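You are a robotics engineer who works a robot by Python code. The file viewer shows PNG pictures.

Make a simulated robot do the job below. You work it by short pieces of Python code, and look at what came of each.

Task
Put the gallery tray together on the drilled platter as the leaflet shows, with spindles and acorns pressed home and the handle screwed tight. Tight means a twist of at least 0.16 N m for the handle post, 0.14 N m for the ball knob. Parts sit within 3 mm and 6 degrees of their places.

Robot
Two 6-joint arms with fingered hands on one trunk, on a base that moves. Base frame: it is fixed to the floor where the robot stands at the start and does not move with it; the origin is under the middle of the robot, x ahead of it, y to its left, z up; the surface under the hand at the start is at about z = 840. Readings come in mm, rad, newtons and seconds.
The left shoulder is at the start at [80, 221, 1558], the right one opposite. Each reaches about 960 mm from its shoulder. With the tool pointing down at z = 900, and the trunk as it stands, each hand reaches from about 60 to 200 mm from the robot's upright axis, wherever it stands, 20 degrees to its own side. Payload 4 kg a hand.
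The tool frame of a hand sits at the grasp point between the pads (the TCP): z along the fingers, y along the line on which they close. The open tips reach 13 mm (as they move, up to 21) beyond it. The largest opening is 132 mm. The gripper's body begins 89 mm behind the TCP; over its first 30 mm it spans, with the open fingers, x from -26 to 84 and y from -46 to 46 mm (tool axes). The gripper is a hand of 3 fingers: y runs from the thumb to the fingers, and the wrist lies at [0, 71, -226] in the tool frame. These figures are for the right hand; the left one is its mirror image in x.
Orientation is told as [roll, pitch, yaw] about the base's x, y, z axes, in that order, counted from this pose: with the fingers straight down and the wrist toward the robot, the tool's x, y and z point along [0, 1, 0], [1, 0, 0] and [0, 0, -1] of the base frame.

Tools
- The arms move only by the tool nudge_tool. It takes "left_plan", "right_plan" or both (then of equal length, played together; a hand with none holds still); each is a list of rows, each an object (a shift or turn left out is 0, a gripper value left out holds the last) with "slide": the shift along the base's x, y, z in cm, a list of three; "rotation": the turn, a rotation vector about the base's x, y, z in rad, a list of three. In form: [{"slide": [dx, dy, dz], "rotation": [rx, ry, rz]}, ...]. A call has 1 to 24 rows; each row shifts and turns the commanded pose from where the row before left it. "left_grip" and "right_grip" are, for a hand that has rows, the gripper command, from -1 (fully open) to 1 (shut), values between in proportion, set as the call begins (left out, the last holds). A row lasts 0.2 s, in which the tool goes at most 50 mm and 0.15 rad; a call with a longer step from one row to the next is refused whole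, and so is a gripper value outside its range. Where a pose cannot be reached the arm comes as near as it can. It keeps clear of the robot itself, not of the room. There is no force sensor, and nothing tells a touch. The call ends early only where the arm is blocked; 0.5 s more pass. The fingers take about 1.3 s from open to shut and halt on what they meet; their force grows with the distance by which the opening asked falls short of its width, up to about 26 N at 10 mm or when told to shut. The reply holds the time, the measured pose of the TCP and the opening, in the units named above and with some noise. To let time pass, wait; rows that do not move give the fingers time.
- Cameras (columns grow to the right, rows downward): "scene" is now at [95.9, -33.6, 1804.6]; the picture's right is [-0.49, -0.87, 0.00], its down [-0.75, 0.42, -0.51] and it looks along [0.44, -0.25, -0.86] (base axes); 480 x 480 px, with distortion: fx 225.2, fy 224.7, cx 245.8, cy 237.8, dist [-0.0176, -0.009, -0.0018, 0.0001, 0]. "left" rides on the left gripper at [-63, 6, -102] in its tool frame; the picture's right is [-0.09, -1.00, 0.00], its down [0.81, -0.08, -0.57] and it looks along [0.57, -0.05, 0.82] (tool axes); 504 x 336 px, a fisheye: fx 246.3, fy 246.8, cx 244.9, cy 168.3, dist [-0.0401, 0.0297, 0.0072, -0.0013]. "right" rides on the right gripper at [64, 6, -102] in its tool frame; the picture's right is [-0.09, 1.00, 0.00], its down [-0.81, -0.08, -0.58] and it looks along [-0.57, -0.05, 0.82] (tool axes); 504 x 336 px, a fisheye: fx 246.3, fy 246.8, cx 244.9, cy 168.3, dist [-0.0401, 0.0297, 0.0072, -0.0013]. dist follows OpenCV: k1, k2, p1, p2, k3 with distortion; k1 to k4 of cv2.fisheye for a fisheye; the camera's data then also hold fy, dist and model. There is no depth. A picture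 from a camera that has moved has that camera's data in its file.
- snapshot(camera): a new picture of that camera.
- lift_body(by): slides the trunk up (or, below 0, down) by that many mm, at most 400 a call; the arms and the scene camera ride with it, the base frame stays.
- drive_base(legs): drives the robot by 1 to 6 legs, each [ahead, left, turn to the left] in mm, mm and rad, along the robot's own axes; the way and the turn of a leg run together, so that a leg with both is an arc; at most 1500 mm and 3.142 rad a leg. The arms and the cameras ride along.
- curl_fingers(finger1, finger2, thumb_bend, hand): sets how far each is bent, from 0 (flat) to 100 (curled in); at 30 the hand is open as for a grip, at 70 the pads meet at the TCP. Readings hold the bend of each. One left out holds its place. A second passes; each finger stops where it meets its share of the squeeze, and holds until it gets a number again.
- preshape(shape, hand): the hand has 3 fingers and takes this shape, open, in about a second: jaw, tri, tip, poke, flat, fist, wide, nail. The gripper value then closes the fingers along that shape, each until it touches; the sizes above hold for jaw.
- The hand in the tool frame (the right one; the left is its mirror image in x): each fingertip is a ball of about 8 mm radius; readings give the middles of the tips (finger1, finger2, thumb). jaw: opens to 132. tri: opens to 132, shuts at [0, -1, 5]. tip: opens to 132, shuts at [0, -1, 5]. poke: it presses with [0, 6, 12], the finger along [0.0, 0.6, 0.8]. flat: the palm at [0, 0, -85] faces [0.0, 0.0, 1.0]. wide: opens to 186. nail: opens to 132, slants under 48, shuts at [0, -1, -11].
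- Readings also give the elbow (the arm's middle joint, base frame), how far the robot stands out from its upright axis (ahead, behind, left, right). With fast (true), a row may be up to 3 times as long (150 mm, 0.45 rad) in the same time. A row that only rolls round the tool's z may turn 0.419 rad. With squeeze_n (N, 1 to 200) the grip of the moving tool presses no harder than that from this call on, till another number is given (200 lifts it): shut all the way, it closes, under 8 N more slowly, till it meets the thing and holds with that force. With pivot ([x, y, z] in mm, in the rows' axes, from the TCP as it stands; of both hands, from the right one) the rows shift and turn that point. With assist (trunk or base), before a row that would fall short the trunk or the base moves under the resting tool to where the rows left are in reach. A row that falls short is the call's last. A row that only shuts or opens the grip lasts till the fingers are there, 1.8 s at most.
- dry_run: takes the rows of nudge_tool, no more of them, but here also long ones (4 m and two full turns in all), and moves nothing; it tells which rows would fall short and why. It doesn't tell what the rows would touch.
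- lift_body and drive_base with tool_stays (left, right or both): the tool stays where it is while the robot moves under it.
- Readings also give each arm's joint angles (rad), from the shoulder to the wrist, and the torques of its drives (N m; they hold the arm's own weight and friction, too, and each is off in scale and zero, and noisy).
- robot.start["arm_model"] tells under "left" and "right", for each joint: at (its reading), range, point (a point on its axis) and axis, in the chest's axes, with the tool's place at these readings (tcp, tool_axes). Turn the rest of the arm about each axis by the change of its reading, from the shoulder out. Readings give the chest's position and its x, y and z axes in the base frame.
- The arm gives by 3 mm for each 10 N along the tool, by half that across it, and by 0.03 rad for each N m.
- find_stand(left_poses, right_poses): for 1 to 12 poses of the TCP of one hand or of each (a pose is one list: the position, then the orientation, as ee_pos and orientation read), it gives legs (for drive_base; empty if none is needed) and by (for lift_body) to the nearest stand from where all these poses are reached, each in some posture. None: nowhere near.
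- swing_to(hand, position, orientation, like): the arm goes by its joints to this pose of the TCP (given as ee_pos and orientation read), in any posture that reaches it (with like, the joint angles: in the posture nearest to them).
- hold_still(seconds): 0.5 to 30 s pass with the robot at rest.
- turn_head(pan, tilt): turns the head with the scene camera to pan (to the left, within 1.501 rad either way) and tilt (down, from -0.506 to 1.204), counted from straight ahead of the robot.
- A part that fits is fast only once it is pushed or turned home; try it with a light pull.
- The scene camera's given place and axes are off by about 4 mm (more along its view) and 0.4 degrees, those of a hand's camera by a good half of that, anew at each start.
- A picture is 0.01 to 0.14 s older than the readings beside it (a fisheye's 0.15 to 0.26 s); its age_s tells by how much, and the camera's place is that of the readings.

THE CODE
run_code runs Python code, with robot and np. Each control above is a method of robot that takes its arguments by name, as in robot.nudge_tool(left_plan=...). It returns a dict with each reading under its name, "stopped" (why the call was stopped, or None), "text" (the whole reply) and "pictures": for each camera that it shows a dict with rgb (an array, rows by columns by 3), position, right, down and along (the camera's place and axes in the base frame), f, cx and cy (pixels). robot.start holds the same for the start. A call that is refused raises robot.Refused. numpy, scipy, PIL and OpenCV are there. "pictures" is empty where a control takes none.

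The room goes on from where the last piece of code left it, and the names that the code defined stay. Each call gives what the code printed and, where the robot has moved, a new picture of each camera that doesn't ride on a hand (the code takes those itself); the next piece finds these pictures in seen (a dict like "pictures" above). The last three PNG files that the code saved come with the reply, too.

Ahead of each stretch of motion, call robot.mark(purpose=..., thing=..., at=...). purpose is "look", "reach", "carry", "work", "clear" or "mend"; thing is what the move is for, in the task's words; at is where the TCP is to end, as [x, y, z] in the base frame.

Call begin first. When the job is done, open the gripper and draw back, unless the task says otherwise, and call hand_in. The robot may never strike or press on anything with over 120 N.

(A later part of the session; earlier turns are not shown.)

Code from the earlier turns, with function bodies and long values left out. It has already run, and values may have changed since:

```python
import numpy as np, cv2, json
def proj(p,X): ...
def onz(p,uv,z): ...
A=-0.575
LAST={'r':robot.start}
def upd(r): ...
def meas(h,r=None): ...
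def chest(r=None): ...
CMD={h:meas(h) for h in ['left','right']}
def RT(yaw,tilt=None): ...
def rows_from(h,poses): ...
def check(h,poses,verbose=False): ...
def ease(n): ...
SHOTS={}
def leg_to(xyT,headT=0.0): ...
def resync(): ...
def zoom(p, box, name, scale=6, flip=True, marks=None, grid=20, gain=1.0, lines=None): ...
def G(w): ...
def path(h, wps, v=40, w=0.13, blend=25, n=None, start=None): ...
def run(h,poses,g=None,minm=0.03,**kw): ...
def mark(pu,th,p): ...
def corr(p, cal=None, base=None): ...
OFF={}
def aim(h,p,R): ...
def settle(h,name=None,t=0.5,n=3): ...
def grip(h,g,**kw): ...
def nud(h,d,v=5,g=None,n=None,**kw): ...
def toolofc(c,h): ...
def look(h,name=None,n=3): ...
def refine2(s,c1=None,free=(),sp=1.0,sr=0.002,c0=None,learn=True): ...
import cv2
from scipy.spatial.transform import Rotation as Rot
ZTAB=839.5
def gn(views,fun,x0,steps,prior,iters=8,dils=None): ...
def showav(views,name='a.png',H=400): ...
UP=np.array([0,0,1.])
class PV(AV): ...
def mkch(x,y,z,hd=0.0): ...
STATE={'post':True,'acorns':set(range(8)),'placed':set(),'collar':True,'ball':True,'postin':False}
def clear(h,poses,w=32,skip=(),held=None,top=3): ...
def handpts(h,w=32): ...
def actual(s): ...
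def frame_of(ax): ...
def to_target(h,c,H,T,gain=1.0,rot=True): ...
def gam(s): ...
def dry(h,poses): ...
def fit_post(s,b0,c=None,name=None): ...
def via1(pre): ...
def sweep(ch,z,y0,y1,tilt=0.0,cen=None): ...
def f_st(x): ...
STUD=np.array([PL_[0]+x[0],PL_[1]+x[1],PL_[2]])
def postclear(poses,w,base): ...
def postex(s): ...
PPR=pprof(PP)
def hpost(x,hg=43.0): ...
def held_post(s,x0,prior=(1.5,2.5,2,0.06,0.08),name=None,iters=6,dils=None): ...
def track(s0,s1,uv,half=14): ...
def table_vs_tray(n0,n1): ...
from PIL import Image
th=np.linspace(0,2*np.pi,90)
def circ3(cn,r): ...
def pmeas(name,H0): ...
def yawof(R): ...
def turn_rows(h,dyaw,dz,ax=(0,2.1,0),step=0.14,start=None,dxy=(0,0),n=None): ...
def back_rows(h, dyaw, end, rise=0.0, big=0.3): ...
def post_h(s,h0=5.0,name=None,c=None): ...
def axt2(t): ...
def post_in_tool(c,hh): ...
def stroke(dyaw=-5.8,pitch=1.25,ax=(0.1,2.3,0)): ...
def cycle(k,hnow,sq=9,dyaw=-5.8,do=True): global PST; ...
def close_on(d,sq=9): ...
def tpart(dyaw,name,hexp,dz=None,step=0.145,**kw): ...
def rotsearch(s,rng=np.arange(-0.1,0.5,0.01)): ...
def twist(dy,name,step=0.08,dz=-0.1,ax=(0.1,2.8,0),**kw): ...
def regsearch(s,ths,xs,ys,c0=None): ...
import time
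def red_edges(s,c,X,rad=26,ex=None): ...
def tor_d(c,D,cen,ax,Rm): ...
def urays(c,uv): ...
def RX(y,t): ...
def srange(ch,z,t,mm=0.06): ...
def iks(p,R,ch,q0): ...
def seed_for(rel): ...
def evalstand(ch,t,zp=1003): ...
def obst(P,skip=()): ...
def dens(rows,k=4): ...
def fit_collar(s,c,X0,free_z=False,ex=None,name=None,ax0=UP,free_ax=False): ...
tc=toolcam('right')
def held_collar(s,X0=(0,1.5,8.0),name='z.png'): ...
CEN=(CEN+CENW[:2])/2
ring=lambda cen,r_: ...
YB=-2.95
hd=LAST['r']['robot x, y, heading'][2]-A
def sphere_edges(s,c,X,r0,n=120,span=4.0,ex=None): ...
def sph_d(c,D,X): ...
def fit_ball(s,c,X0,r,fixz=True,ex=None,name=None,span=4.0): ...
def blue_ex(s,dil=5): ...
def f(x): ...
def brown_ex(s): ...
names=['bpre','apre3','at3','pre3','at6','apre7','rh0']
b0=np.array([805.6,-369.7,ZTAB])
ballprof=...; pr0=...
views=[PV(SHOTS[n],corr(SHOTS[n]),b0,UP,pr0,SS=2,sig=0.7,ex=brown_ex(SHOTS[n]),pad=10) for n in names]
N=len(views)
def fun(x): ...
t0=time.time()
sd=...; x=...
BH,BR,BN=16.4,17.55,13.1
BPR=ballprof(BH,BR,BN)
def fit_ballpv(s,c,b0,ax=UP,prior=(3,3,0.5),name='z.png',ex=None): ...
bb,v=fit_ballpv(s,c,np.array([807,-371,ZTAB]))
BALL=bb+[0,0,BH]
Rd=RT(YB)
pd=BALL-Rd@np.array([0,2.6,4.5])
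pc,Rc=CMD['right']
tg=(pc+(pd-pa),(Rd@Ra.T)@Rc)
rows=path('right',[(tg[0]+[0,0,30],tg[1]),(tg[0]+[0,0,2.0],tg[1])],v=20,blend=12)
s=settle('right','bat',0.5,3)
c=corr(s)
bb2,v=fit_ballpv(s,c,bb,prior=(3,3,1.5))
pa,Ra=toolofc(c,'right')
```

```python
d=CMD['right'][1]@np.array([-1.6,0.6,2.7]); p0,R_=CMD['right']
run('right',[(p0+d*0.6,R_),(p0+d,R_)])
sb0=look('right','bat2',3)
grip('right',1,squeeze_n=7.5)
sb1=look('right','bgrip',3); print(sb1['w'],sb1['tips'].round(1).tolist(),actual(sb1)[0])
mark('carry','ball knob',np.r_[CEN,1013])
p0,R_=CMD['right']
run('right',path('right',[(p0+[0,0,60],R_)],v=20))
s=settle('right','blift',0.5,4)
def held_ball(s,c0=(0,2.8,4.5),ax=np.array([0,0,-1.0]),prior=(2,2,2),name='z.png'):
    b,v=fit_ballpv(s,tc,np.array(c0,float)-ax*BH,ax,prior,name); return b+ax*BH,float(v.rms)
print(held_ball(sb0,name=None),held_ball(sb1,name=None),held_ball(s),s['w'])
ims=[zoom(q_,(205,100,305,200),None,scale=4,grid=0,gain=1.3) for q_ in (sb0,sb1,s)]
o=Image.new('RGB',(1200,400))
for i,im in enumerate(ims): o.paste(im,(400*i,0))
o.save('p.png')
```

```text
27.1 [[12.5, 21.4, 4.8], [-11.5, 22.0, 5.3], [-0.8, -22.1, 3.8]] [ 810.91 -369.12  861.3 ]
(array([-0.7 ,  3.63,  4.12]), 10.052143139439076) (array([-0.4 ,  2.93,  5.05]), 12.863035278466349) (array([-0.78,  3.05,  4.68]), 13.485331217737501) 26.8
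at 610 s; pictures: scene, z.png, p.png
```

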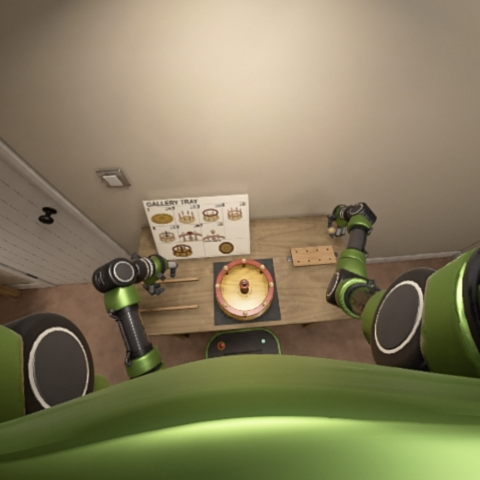

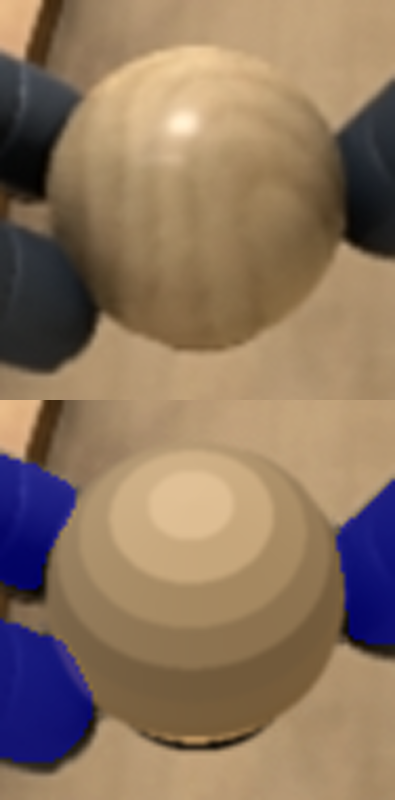

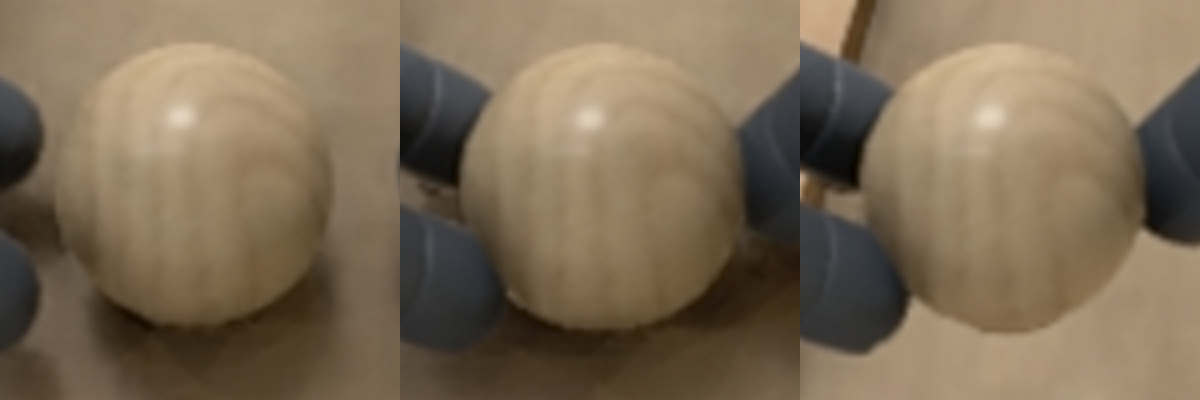

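```python
def hp_img(s,s1=0.6,s2=3.0,mask=None):
    im=s.get('rgbf',s['rgb']).astype(np.float32); g=np.log(im[...,1]*0.3+im[...,2]*0.7+8)
    m=np.ones_like(g) if mask is None else mask.astype(np.float32)
    a=cv2.GaussianBlur(g*m,(0,0),s1)/(cv2.GaussianBlur(m,(0,0),s1)+1e-6); b=cv2.GaussianBlur(g*m,(0,0),s2)/(cv2.GaussianBlur(m,(0,0),s2)+1e-6)
    return a-b
def ball_tex(s,c,X,rmax=0.93,spec=True):
    uvc=np.array(proj(c,X[None])).ravel(); U,V_=np.meshgrid(np.arange(int(uvc[0])-48,int(uvc[0])+49),np.arange(int(uvc[1])-48,int(uvc[1])+49))
    uv=np.c_[U.ravel(),V_.ravel()].astype(float); D=urays(c,uv); dd=sph_d(c,D,X); ins=dd<BR*rmax
    m=np.zeros((336,504),bool); m[V_.ravel()[ins],U.ravel()[ins]]=True; m&=~blue_ex(s,5)
    im=s.get('rgbf',s['rgb']).astype(np.float32)
    if spec:
        g=im.min(2); hi=(g-cv2.medianBlur(g.astype(np.uint8),15))>14; m&=~(cv2.dilate((hi&m).astype(np.uint8),np.ones((7,7),np.uint8))>0)
    h=hp_img(s,mask=m); k=m[V_.ravel(),U.ravel()]
    t=D[k]@(X-c['position'])-np.sqrt(BR**2-dd[k]**2); Nn=(c['position']+D[k]*t[:,None]-X)/BR
    return dict(N=Nn,val=h[V_.ravel()[k],U.ravel()[k]],h=h,m=m.astype(np.float32),c=c,X=X)
def tex_cc(T0,T1,Rm,res=False):
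    Nn=T0['N']@Rm.T; Q=T1['X']+Nn*BR; vis=((T1['c']['position']-Q)*Nn).sum(1)>0.25*np.linalg.norm(T1['c']['position']-Q,axis=1)
    uv=np.array(proj(T1['c'],Q)).astype(np.float32); v=cv2.remap(T1['h'],uv[None,:,0],uv[None,:,1],cv2.INTER_LINEAR)[0]; m=cv2.remap(T1['m'],uv[None,:,0],uv[None,:,1],cv2.INTER_LINEAR)[0]*vis
    if m.sum()<150: return -1
    a=T0['val']; a=a-(a*m).sum()/m.sum(); v=v-(v*m).sum()/m.sum()
    return float((a*v*m).sum()/np.sqrt((a*a*m).sum()*(v*v*m).sum()))
from scipy.optimize import minimize
def tex_rot(T0,T1,rv0=(0,0,0)):
    o=minimize(lambda x:-tex_cc(T0,T1,Rot.from_rotvec(x).as_matrix()),rv0,method='Nelder-Mead',options=dict(initial_simplex=np.array(rv0)+np.vstack([np.zeros(3),0.05*np.eye(3)]),xatol=1e-3,fatol=1e-4))
    return o.x,-o.fun
cs=[held_ball(q_,name=None)[0] for q_ in (sb0,sb1,s)]
Ts=[ball_tex(q_,tc,x_) for q_,x_ in zip((sb0,sb1,s),cs)]
print(tex_rot(Ts[0],Ts[1]),tex_rot(Ts[0],Ts[2]),tex_rot(Ts[1],Ts[2]))
print('up in tool at bat2',sb0['tR'].T@UP,actual(sb0)[1].T@UP)
o=np.hstack([np.clip(128+T['h'][105:195,210:300]*T['m'][105:195,210:300]*1500,0,255)[::-1,::-1] for T in Ts]).astype(np.uint8)
Image.fromarray(o).resize((1080,360),Image.BICUBIC).save('z.png')
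```

```text
(array([-0.  ,  0.03,  0.02]), np.float64(0.8418143391609192)) (array([-0.01, -0.  ,  0.01]), np.float64(0.7836384773254395)) (array([-0.01, -0.04, -0.01]), np.float64(0.936509370803833))
up in tool at bat2 [-0. -0. -1.] [-0. -0. -1.]
at 610 s; pictures: z.png
```

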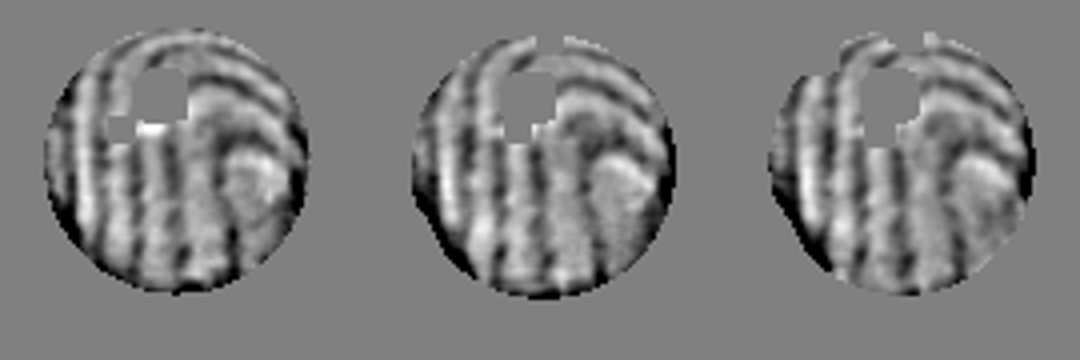

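```python
HB=dict(cen=np.array([-0.6,3.0,4.8]),ax=np.array([0,0,-1.0])); HB['base']=HB['cen']-HB['ax']*BH
def scan(ch,zc,t,rels):
    sh=ch[0]+ch[1]@np.array([74,-221,0]); az=np.arctan2(CEN[1]-sh[1],CEN[0]-sh[0]); out=[]
    for rel in rels:
        R=RX(az+rel,t); m,qq=iks(np.r_[CEN,zc]-R@HB['cen'],R,ch,seed_for(rel)+[-(az-0.35),0,0,0,0,0,0]); out.append((m,qq[3]))
    return az,np.hypot(*(CEN-sh[:2])),np.array(out)
rels=np.array([2.9,2.7,2.0,1.2,0.6,0,-0.6,-0.9,-1.2,-1.5,-2.0,-2.7,-2.9])
for xy in ((59,113),(30,60),(10,50),(-5,40),(-20,30)):
    ch=mkch(xy[0]+2,xy[1]+1,1585.5,hd)
    for t,zc in ((0,1010),(0,999),(-0.35,998),(-0.45,998),(-0.55,998)):
        az,dist,o=scan(ch,zc,t,rels); print(xy,int(dist),round(az,2),t,zc,' '.join('%5.2f'%m for m in o[:,0]),'elbow min %.2f'%o[o[:,0]>-1,1].min())
```

```text
(59, 113) 466 0.35 0 1010  0.17  0.42  0.49  0.03 -0.22 -0.31 -0.21 -0.10  0.04  0.20  0.49  0.42  0.17 elbow min 1.19
(59, 113) 466 0.35 0 999  0.18  0.43  0.52  0.06 -0.19 -0.28 -0.18 -0.08  0.06  0.22  0.52  0.43  0.18 elbow min 1.16
(59, 113) 466 0.35 -0.35 998  0.10  0.29  0.47  0.19  0.01 -0.06  0.01  0.09  0.19  0.30  0.47  0.29  0.10 elbow min 1.42
(59, 113) 466 0.35 -0.45 998  0.09  0.27  0.45  0.23  0.09  0.03  0.09  0.15  0.23  0.32  0.45  0.27  0.09 elbow min 1.31
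(59, 113) 466 0.35 -0.55 998  0.07  0.25  0.43  0.27  0.17  0.13  0.17  0.22  0.27  0.34  0.44  0.25  0.08 elbow min 1.19
(30, 60) 513 0.43 0 1010  0.18  0.42  0.54  0.10 -0.13 -0.21 -0.13 -0.03  0.10  0.25  0.54  0.42  0.18 elbow min 0.92
(30, 60) 513 0.43 0 999  0.18  0.43  0.56  0.13 -0.09 -0.17 -0.09  0.00  0.13  0.28  0.56  0.43  0.18 elbow min 0.88
(30, 60) 513 0.43 -0.35 998  0.10  0.30  0.52  0.24  0.06 -0.01  0.06  0.14  0.24  0.35  0.52  0.31  0.10 elbow min 1.21
(30, 60) 513 0.43 -0.45 998  0.09  0.28  0.51  0.28  0.13  0.07  0.13  0.20  0.28  0.37  0.52  0.28  0.09 elbow min 1.08
(30, 60) 513 0.43 -0.55 998  0.08  0.26  0.51  0.32  0.21  0.16  0.21  0.26  0.32  0.39  0.51  0.26  0.08 elbow min 0.92
(10, 50) 536 0.43 0 1010  0.18  0.43  0.56  0.14 -0.07 -0.13 -0.06  0.02  0.14  0.29  0.56  0.43  0.18 elbow min 0.75
(10, 50) 536 0.43 0 999  0.19  0.44  0.59  0.17 -0.03 -0.09 -0.03  0.06  0.17  0.31  0.59  0.44  0.19 elbow min 0.69
(10, 50) 536 0.43 -0.35 998  0.11  0.31  0.56  0.27  0.09  0.02  0.09  0.18  0.28  0.38  0.56  0.31  0.11 elbow min 1.10
(10, 50) 536 0.43 -0.45 998  0.10  0.29  0.55  0.31  0.16  0.10  0.16  0.23  0.31  0.40  0.56  0.29  0.10 elbow min 0.95
(10, 50) 536 0.43 -0.55 998  0.08  0.27  0.56  0.35  0.23  0.18  0.23  0.28  0.35  0.43  0.56  0.27  0.08 elbow min 0.75
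(-5, 40) 553 0.43 0 1010  0.18  0.43  0.59  0.18 -0.00 -0.04  0.00  0.07  0.18  0.32  0.59  0.43  0.18 elbow min 0.55
(-5, 40) 553 0.43 0 999  0.19  0.45  0.61  0.21  0.05  0.03  0.05  0.11  0.21  0.35  0.62  0.45  0.19 elbow min 0.44
(-5, 40) 553 0.43 -0.35 998  0.11  0.32  0.59  0.30  0.12  0.05  0.13  0.21  0.31  0.42  0.60  0.32  0.11 elbow min 0.99
(-5, 40) 553 0.43 -0.45 998  0.10  0.30  0.59  0.34  0.18  0.12  0.18  0.25  0.34  0.44  0.60  0.30  0.10 elbow min 0.82
(-5, 40) 553 0.43 -0.55 998  0.09  0.27  0.60  0.38  0.25  0.20  0.25  0.31  0.38  0.46  0.61  0.28  0.09 elbow min 0.56
(-20, 30) 571 0.44 0 1010  0.19  0.44  0.61  0.23  0.11 -1.00  0.12  0.14  0.23  0.36  0.62  0.44  0.19 elbow min 0.41
(-20, 30) 571 0.44 0 999  0.19  0.45  0.64  0.26 -1.00 -1.00 -1.00  0.19  0.27  0.39  0.64  0.45  0.19 elbow min 0.53
(-20, 30) 571 0.44 -0.35 998  0.12  0.33  0.64  0.34  0.16  0.09  0.16  0.24  0.34  0.46  0.64  0.33  0.12 elbow min 0.87
(-20, 30) 571 0.44 -0.45 998  0.10  0.30  0.64  0.37  0.21  0.15  0.21  0.29  0.38  0.48  0.65  0.30  0.11 elbow min 0.65
(-20, 30) 571 0.44 -0.55 998 -1.00 -1.00  0.67  0.41  0.28  0.23  0.28  0.34  0.41  0.50  0.67 -1.00 -1.00 elbow min 0.72
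at 610 s; pictures: none, as the robot has not moved
```

```python
STATE['ball']=False
ST3=np.array([3.,46.]); hd=LAST['r']['robot x, y, heading'][2]-A
leg=leg_to(ST3,hd); print(leg)
off_keep=OFF['right']
r=robot.drive_base(legs=[leg]); upd(r); print(r['stopped'])
upd(robot.hold_still(seconds=0.5)); resync(); OFF['right']=(np.zeros(3),np.zeros(3))
s=look('right','bback',3); print(actual(s)[0],chest()[0],meas('left')[0],OFF['right'],s['w'])
cb,rm=held_ball(s,HB['cen'],name=None); print(cb,rm,tex_rot(Ts[0],ball_tex(s,tc,cb)))
az,dist,o=scan(chest(),1008,0,np.array([-0.8,-0.9,-1.0,-1.1,-2.8,-2.9])); print(az,dist,o[:,0])
print(scan(chest(),998,-0.47,rels)[2].T)
```

```text
[-233.99253967727898, -30.713613427011932, 0.0]
None
[ 570.92 -404.29  920.6 ] [   0.58   44.34 1584.6 ] [ 333.59  284.94 1083.7 ] (array([-0.46, -0.22,  0.41]), array([-0.,  0., -0.])) 26.8
[-1.13  2.87  5.07] 13.709370135986608 (array([-0.01, -0.01,  0.02]), np.float64(0.7392361760139465))
0.4318327351837663 548.1315679814679 [0.03 0.06 0.09 0.13 0.31 0.18]
[[0.09 0.29 0.58 0.33 0.18 0.12 0.18 0.25 0.34 0.43 0.58 0.29 0.1 ]
 [0.83 0.85 0.99 1.18 1.28 1.32 1.28 1.24 1.18 1.11 0.99 0.85 0.83]]
at 613 s; pictures: scene
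```

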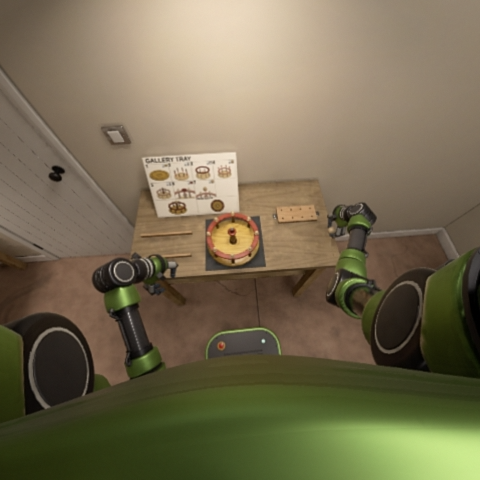

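```python
AZ=az; Y1=AZ-1.05
Rd=RT(Y1); hovb=aim('right',np.r_[CEN,859.85+135.0]-Rd@HB['base'],Rd)
p0,R_=CMD['right']
rows=path('right',[(np.array([580,-250,1000.]),RT(-2.15)),(np.array([582,-90,1024.]),RT(-1.35)),(hovb[0]+[0,-20,6],RT(Y1-0.1)),hovb],v=40,w=0.14,blend=35)
held=np.array([[0,3,4.8,17.6],[0,3,9,15]])
STATE['ball']=True
print(len(rows),check('right',rows)[:2],clear('right',dens(rows),28,held=held,top=4,skip=('ball',)),dry('right',rows))
assert check('right',rows)[0]>0.05
mark('carry','ball knob',hovb[0])
run('right',rows)
s=settle('right','bhov',0.5,3)
best,c0=regsearch(s,[-0.02,-0.01,0,0.01,0.02],np.arange(-7.5,7.6,1.5),np.arange(-7.5,7.6,1.5)); print(best)
c=refine2(s,learn=False,c0=c0); print(c['info'])
cb,rm=held_ball(s,HB['cen']); print(cb,rm,tex_rot(Ts[0],ball_tex(s,tc,cb)))
pa,Ra=toolofc(c,'right'); print('ball base - stud',pa+Ra@HB['base']-STUD,Ra@HB['ax'])
Image.fromarray(s['rgb'].astype(np.uint8)).resize((1008,672),Image.LANCZOS).save('p.png')
```

```text
20 (np.float64(0.097), np.float64(0.0)) [('postin', 2.6, 79), ('t6', 47.2, 59), ('t7', 69.3, 64), ('ring', 73.1, 60)] True
(np.float32(0.65268326), 0, np.float64(0.0), np.float64(0.0))
(array([ 0.2 ,  0.4 , -0.12]), array([ 1. , -1.3,  2.3]), 58813, 0.76, array([1.16, 1.34, 0.51]))
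[0.51 3.21 3.43] 16.944450660599486 (array([-0.02,  0.02,  0.  ]), np.float64(0.6889962553977966))
ball base - stud [ -3.95  -0.72 135.39] [-0.01  0.    1.  ]
at 619 s; pictures: scene, z.png, p.png
```

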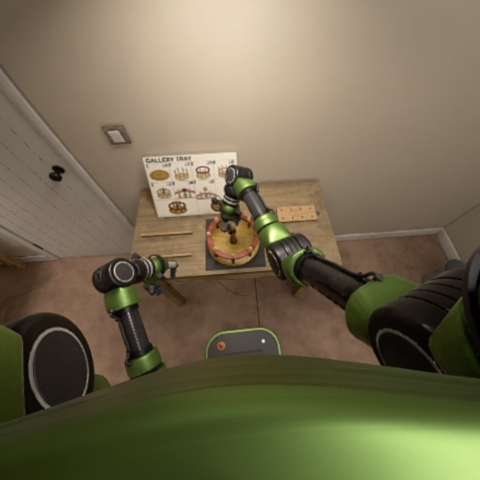

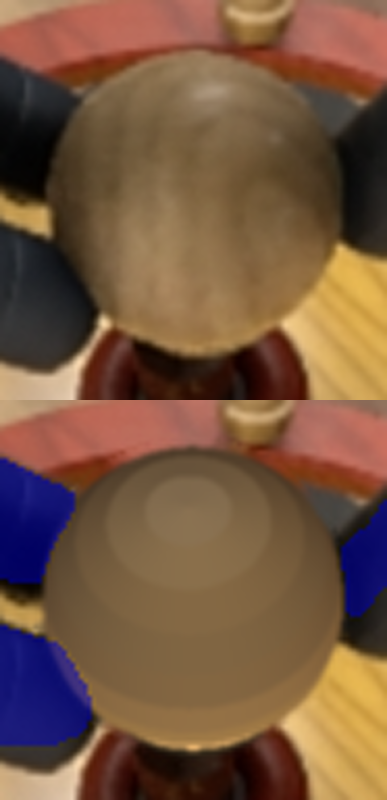

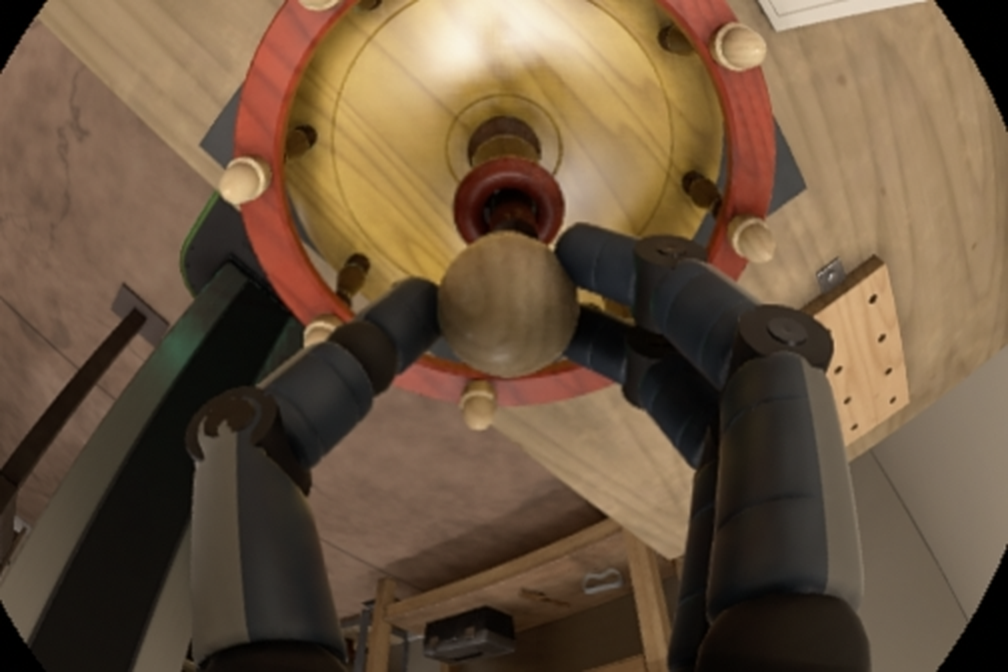

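```python
HB=dict(cen=np.array([-0.3,3.05,4.3]),ax=np.array([0,0,-1.0])); HB['base']=HB['cen']-HB['ax']*BH
BTOP=STUD+np.array([0,0,128.75])
tg=to_target('right',c,HB,BTOP+[0,0,2.0],gain=0.9)
d=tg[0]-CMD['right'][0]; print(d); p0,R_=CMD['right']
run('right',[(p0+d*np.array([a,a,b]),tg[1]) for a,b in ((0.4,0.15),(0.85,0.6),(1,1))])
def bmeas(name):
    s=settle('right',name,0.5,4); c=refine2(s,learn=False); print(c['info'])
    pa,Ra=toolofc(c,'right'); print('ball base - stud',(pa+Ra@HB['base']-STUD).round(2),(Ra@HB['ax']).round(3),'w',s['w'],'tq',s['tq'],'cmd',CMD['right'][0].round(1),'act',actual(s)[0].round(1))
    zoom(s,(205,50,305,200),'z.png',scale=6,lines=[proj(c,ring(STUD+[0,0,z_],r_)) for z_,r_ in ((0.75,18.6),(7.4,18.6),(94.1,13.9),(118.9,7.2))]+[proj(tc,HB['cen']+BR*np.c_[np.cos(th),np.sin(th),0*th]@frame_of((HB['cen']-tc['position'])/np.linalg.norm(HB['cen']-tc['position'])).T)],gain=1.7)
    return s,c
s,c=bmeas('blow')
```

```text
[ 3.48  0.38 -5.13]
(array([ 0.13,  0.9 , -0.23]), array([ 0.5, -2.2,  2. ]), 52272, 0.79, array([1.16, 1.46, 0.53]))
ball base - stud [ -0.11  -0.11 130.86] [ 0. -0.  1.] w 26.3 tq [-0.04 19.42  6.3   0.47 -0.38  0.01] cmd [ 579.8   57.5 1010.5] act [ 576.6   56.3 1011.7]
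at 620 s; pictures: scene, z.png
```

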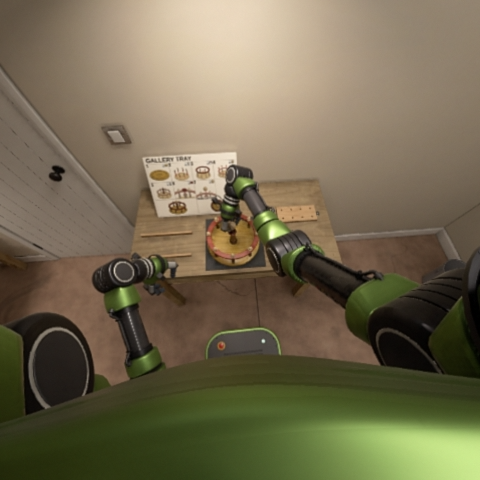

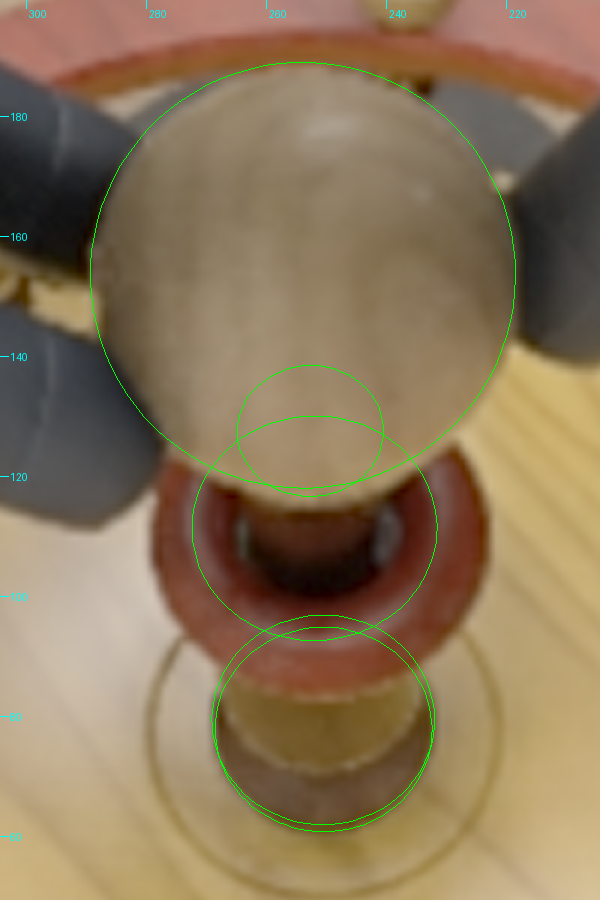

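```python
nud('right',[0.0,0.0,-5.5],n=4)
s,c=bmeas('bon')
cb,rm=held_ball(s,HB['cen'],name=None); print(cb,rm)
sl=SHOTS['blow']; Tl=ball_tex(sl,tc,HB['cen']); print(tex_rot(Tl,ball_tex(s,tc,HB['cen'])))
```

```text
(array([-1.09,  0.41,  0.32]), array([ 0.9, -3.5,  0.3]), 55846, 0.77, array([1.07, 1.32, 0.5 ]))
ball base - stud [  0.11  -0.52 124.26] [ 0.01 -0.    1.  ] w 26.3 tq [-1.73 20.48  7.47  1.17  0.11 -0.29] cmd [ 579.8   57.5 1005. ] act [ 577.5   55.5 1004.5]
[ 2.58  3.36 -1.85] 16.26524561826891
(array([-0.01,  0.  , -0.01]), np.float64(0.9155635237693787))
at 622 s; pictures: scene, z.png
```

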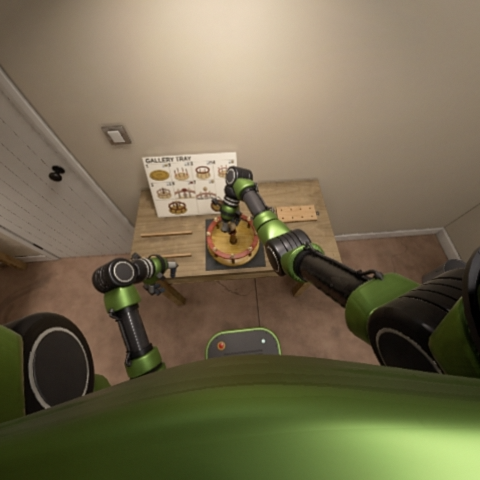

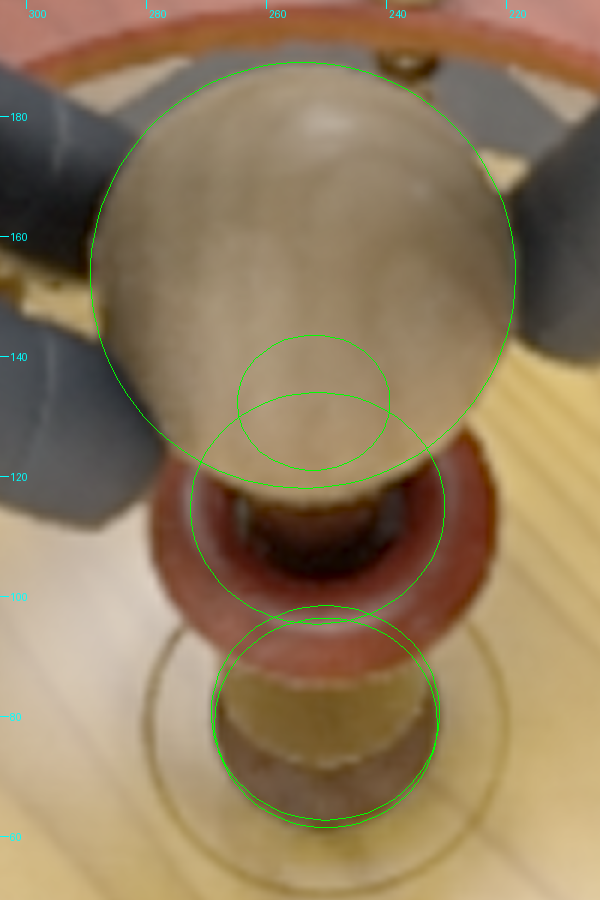

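```python
nud('right',[0.0,0.2,-3.8],n=3)
s,c=bmeas('bon2')
Tn=ball_tex(s,tc,HB['cen']); print(tex_rot(Tl,Tn))
```

```text
(array([-0.39,  0.2 , -0.64]), array([ 0.4, -3.4,  0.9]), 54761, 0.78, array([1.05, 1.32, 0.49]))
ball base - stud [  0.31  -0.21 122.85] [ 0. -0.  1.] w 26.3 tq [-1.1  18.93  5.61  0.44  0.55 -0.35] cmd [ 579.8   57.7 1001.2] act [ 577.1   55.7 1004. ]
(array([-0.02,  0.07, -0.02]), np.float64(0.8154370188713074))
at 623 s; pictures: scene, z.png
```

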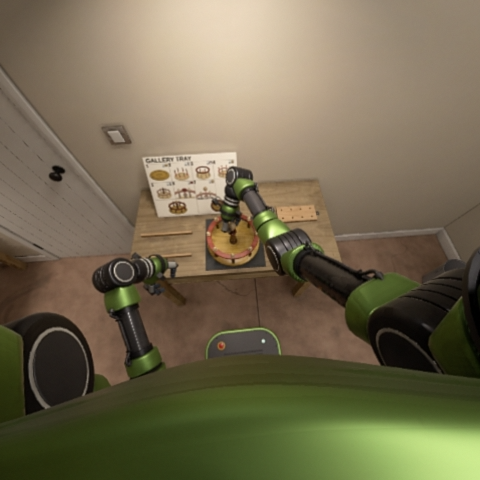

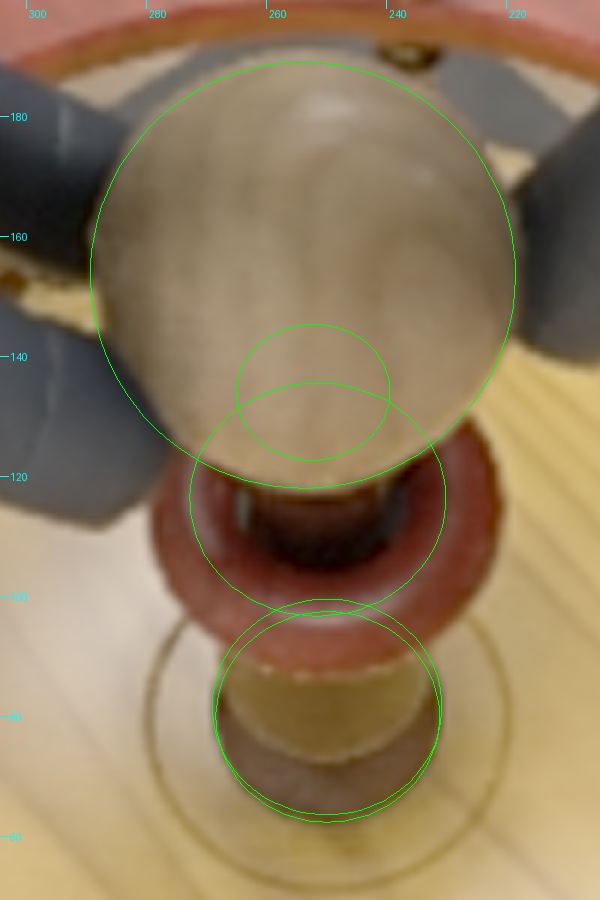

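```python
rows=turn_rows('right',(AZ-2.9)-yawof(CMD['right'][1]),0.0,ax=(-0.4,3.0,0),step=0.13)
print(len(rows),check('right',rows)[:2])
mark('work','ball knob',rows[-1][0])
run('right',rows)
s,c=bmeas('bt1')
def ball_on_axis(s,c,h0,name='p.png',prior=(0.3,0.3,3)):
    b0=STUD+np.array([0,0,h0]); ex=blue_ex(s,3)
    v=PV(s,c,b0,UP,BPR,SS=2,sig=0.6,ex=ex,pad=10)
    x,sd=gn([v],lambda x:[(b0+x,UP,BPR)],[0,0,0],[0.25]*3,prior,iters=6,dils=[5,4,3,2,2,1])
    if name: showav([v],name,H=400)
    return x+[0,0,h0],float(v.rms)
for n in ('bon','bon2','bt1'):
    print(n,ball_on_axis(SHOTS[n],refine2(SHOTS[n],learn=False),124.5,prior=(0.02,0.02,3)))
print(tex_rot(Tn,ball_tex(s,tc,HB['cen']+[-0.6,0,-1.2])))
```

```text
17 (np.float64(0.163), np.float64(0.0))
(array([-0.06, -0.74, -0.43]), array([2.8, 0.9, 1.4]), 61342, 0.73, array([1.12, 1.18, 0.48]))
ball base - stud [  0.66  -0.22 122.17] [-0.01 -0.01  1.  ] w 26.4 tq [-0.49 16.3   7.2  -0.05  1.5  -0.07] cmd [ 584.6   57.2 1001.2] act [ 581.8   57.2 1002.5]
bon (array([  0.02,   0.  , 125.21]), 16.867375825124043)
bon2 (array([  0.01,   0.01, 125.45]), 16.550911884001025)
bt1 (array([ -0.04,  -0.  , 122.88]), 12.337839151835132)
(array([ 0.03, -0.05,  0.01]), np.float64(0.7459204792976379))
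at 628 s; pictures: scene, z.png, p.png
```

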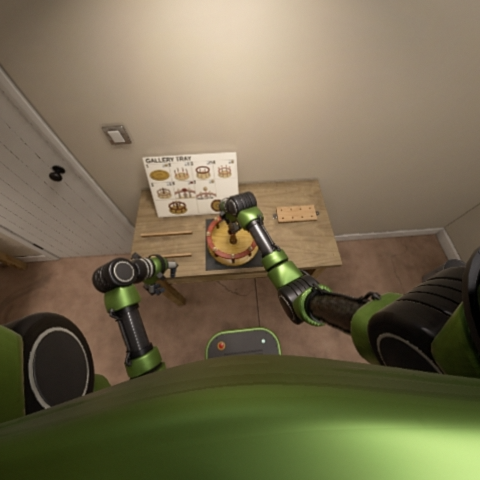

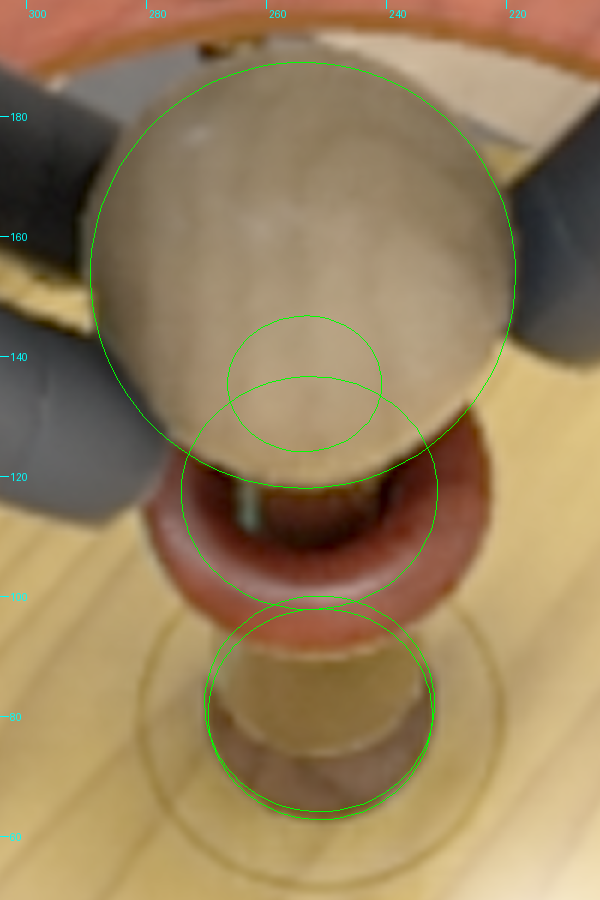

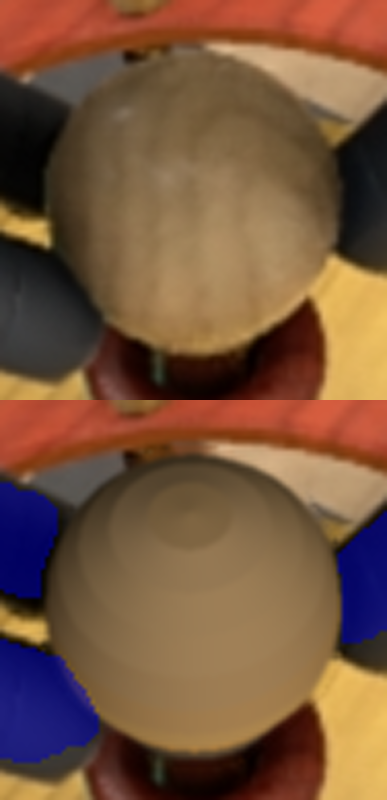

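```python
TB=-0.47; WB=np.array([0.0,3.0,4.4])
def orbit(c0,y0,y1,t0,t1,n,c1=None,tf=0.35,E=np.eye(3)):
    out=[]
    for u in ease(n):
        k=min(u/tf,1); k=k*k*(3-2*k); R=RX(y0+(y1-y0)*u,t0+(t1-t0)*k); cc=c0 if c1 is None else c0+(c1-c0)*min(u*6,1)
        out.append((cc-R@WB,R))
    return out
p0,R_=CMD['right']; y0=AZ-2.9; print(Rot.from_matrix(R_@RX(y0,0).T).as_rotvec())
pa,Ra=toolofc(c,'right'); Xb=STUD+np.array([0,0,123.6+BH]); print('ball in tool',Ra.T@(Xb-pa))
print('cmd-actual now',p0-actual(s)[0],' free (blow)',np.array(SHOTS['blow']['cmd'][0])-actual(SHOTS['blow'])[0])
# commanded place of the ball's centre
cb_cmd=p0+R_@(Ra.T@(Xb-pa)); print(cb_cmd)
c1=cb_cmd+np.array([0,0,0.5])
rows=orbit(cb_cmd,y0,AZ+2.87,0,TB,23,c1)
rows=[(p0+[0,0,0.5],R_)]+rows
st=[Rot.from_matrix(b[1]@a[1].T).magnitude() for a,b in zip(rows[:-1],rows[1:])]; print(np.round(st,2))
print(check('right',rows),clear('right',dens(rows,2),56,top=3,skip=('ball',)))
Sx=handpts('right',56); print('to ball',min((np.linalg.norm(p+Sx[:,:3]@R.T-cb_cmd,axis=1)-Sx[:,3]-BR).min() for p,R in rows))
print(robot.dry_run(right_plan=rows_from('right',rows))['text'][:200])
```

```text
[ 0. -0. -0.]
ball in tool [-0.91  3.27  2.87]
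cmd-actual now [ 2.83  0.04 -1.33]  free (blow) [ 3.18  1.27 -1.16]
[581.47  55.9  998.33]
[0.06 0.17 0.27 0.29 0.3  0.3  0.29 0.28 0.28 0.28 0.28 0.28 0.28 0.28 0.28 0.28 0.28 0.28 0.28 0.28 0.27 0.17 0.06]
(np.float64(0.122), np.float64(0.0001), array([-0.38,  0.66,  0.  ,  0.79, -0.06, -1.23, -2.88])) [('postin', 15.8, 24), ('t0', 45.4, 43), ('t7', 46.4, 37)]
to ball 9.020342619496592
every row is in reach
right fingertips at the last pose, as now bent (base frame): [[497.0, -274.0, 1008.0], [506.0, -251.0, 1008.0], [536.0, -278.0, 989.0]]
at 628 s; pictures: scene
```

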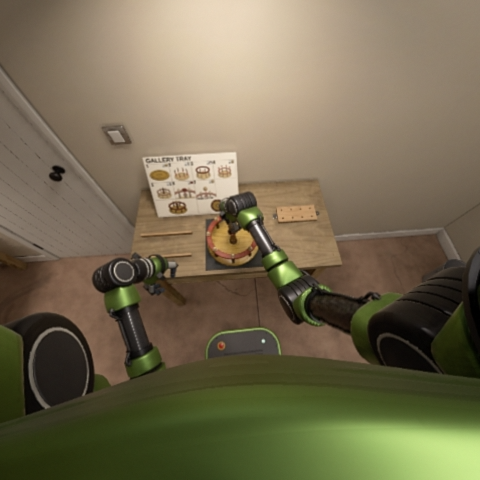

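```python
mark('reach','ball knob',rows[-1][0])
r=run('right',rows,g=G(60),squeeze_n=200,fast=True)
def blook(name,h0,prior=(0.4,0.4,1.0)):
    s=settle('right',name,0.5,4); c=refine2(s,learn=False); print(c['info'])
    x,rms=ball_on_axis(s,c,h0,prior=prior); X=STUD+x+[0,0,BH]; pa,Ra=toolofc(c,'right'); bt=Ra.T@(X-pa)
    print(name,'ball',x.round(2),round(rms,1),'in tool',bt.round(2),'up',(Ra.T@UP).round(3),'w',s['w'])
    s['bt']=bt; s['c']=c; s['h']=x[2]
    Image.fromarray(s['rgb'].astype(np.uint8)).resize((1008,672),Image.LANCZOS).save('q.png')
    return s,c,bt
s,c,bt=blook('bb1',123.6)
print(CMD['right'][0]-actual(s)[0])
```

```text
(array([ 1.09, -0.36, -0.91]), array([-0.3,  2.1,  2.8]), 65894, 0.69, array([1.02, 1.17, 0.63]))
bb1 ball [  0.38  -0.97 124.51] 13.2 in tool [0.96 5.64 3.83] up [ 0.01  0.46 -0.89] w 59.9
[ 0.76  0.89 -0.85]
at 634 s; pictures: scene, p.png, q.png
```

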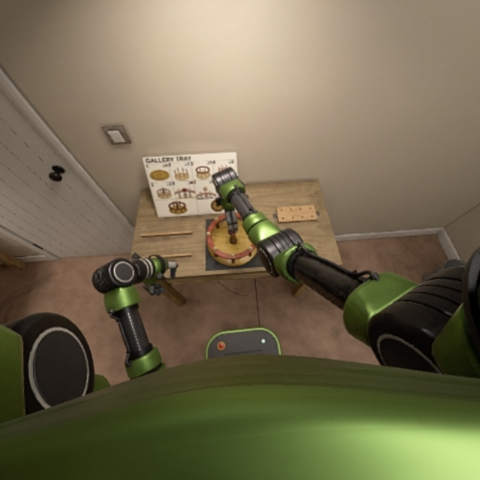

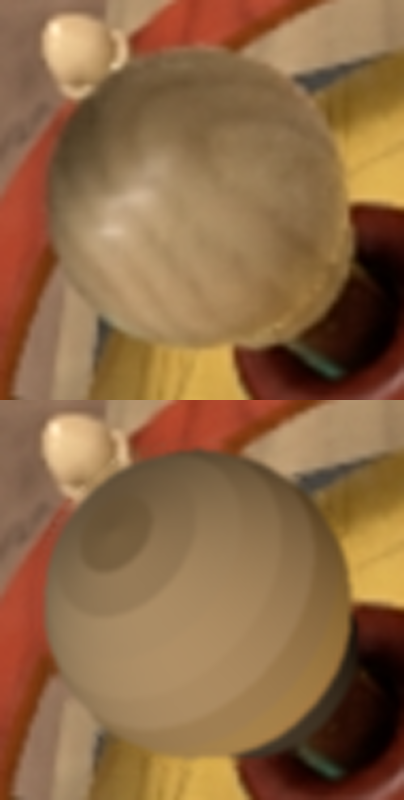

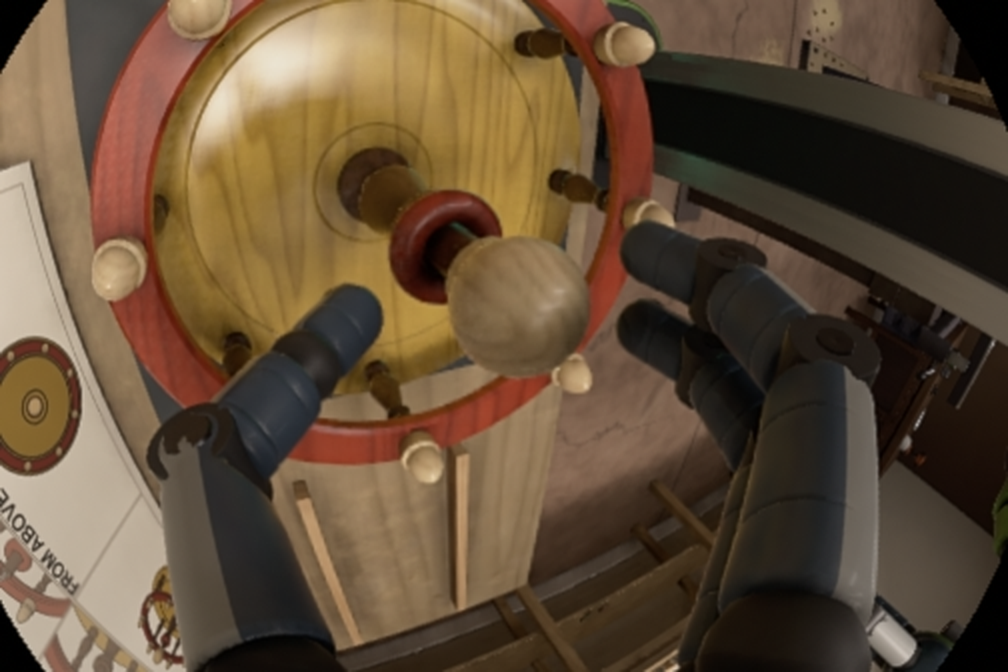

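```python
def bclose(bt,sq=7.5,gain=0.8,want=WB):
    d=CMD['right'][1]@(bt-want)*gain; assert np.linalg.norm(d)<5; p0,R_=CMD['right']
    run('right',[(p0+d*0.6,R_),(p0+d,R_),(p0+d,R_),(p0+d,R_)],g=1,squeeze_n=sq)
    if LAST['r']['right_grip_width']>31: grip('right',1,squeeze_n=sq)
    print('corr',d.round(2),'w',LAST['r']['right_grip_width'])
def bturn(dyaw,pitch=1.0,step=0.145):
    a=turn_rows('right',dyaw,pitch*dyaw/6.283,ax=WB,step=step); assert check('right',a)[0]>0.04 and len(a)<=24
    mark('work','ball knob',a[-1][0]); return run('right',a)
bclose(bt+[-0.5,0,0])
BST=CMD['right']
sA,cA,btA=blook('bc2',124.0)
bturn(-2.87)
sB,cB,btB=blook('bm2',123.5)
print(tex_rot(ball_tex(sA,tc,btA),ball_tex(sB,tc,btB)),CMD['right'][0]-actual(sB)[0])
```

```text
corr [-1.6  -0.63  1.36] w 25.3
(array([ 0.96,  0.06, -0.97]), array([1.3, 1.1, 1.7]), 65794, 0.73, array([0.9 , 1.15, 0.52]))
bc2 ball [ -1.23   0.96 121.03] 15.3 in tool [-1.45  2.46  8.07] up [ 0.    0.46 -0.89] w 25.4
(array([-2.11,  0.07, -0.65]), array([3.5, 0.2, 2.4]), 60089, 0.81, array([0.86, 0.97, 0.41]))
bm2 ball [ -1.29  -0.68 124.4 ] 15.4 in tool [0.6  2.72 3.76] up [-0.    0.46 -0.89] w 23.8
(array([ 0.01, -0.03,  0.03]), np.float64(0.6302664875984192)) [ 0.15  1.71 -0.96]
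at 642 s; pictures: scene, p.png, q.png
```

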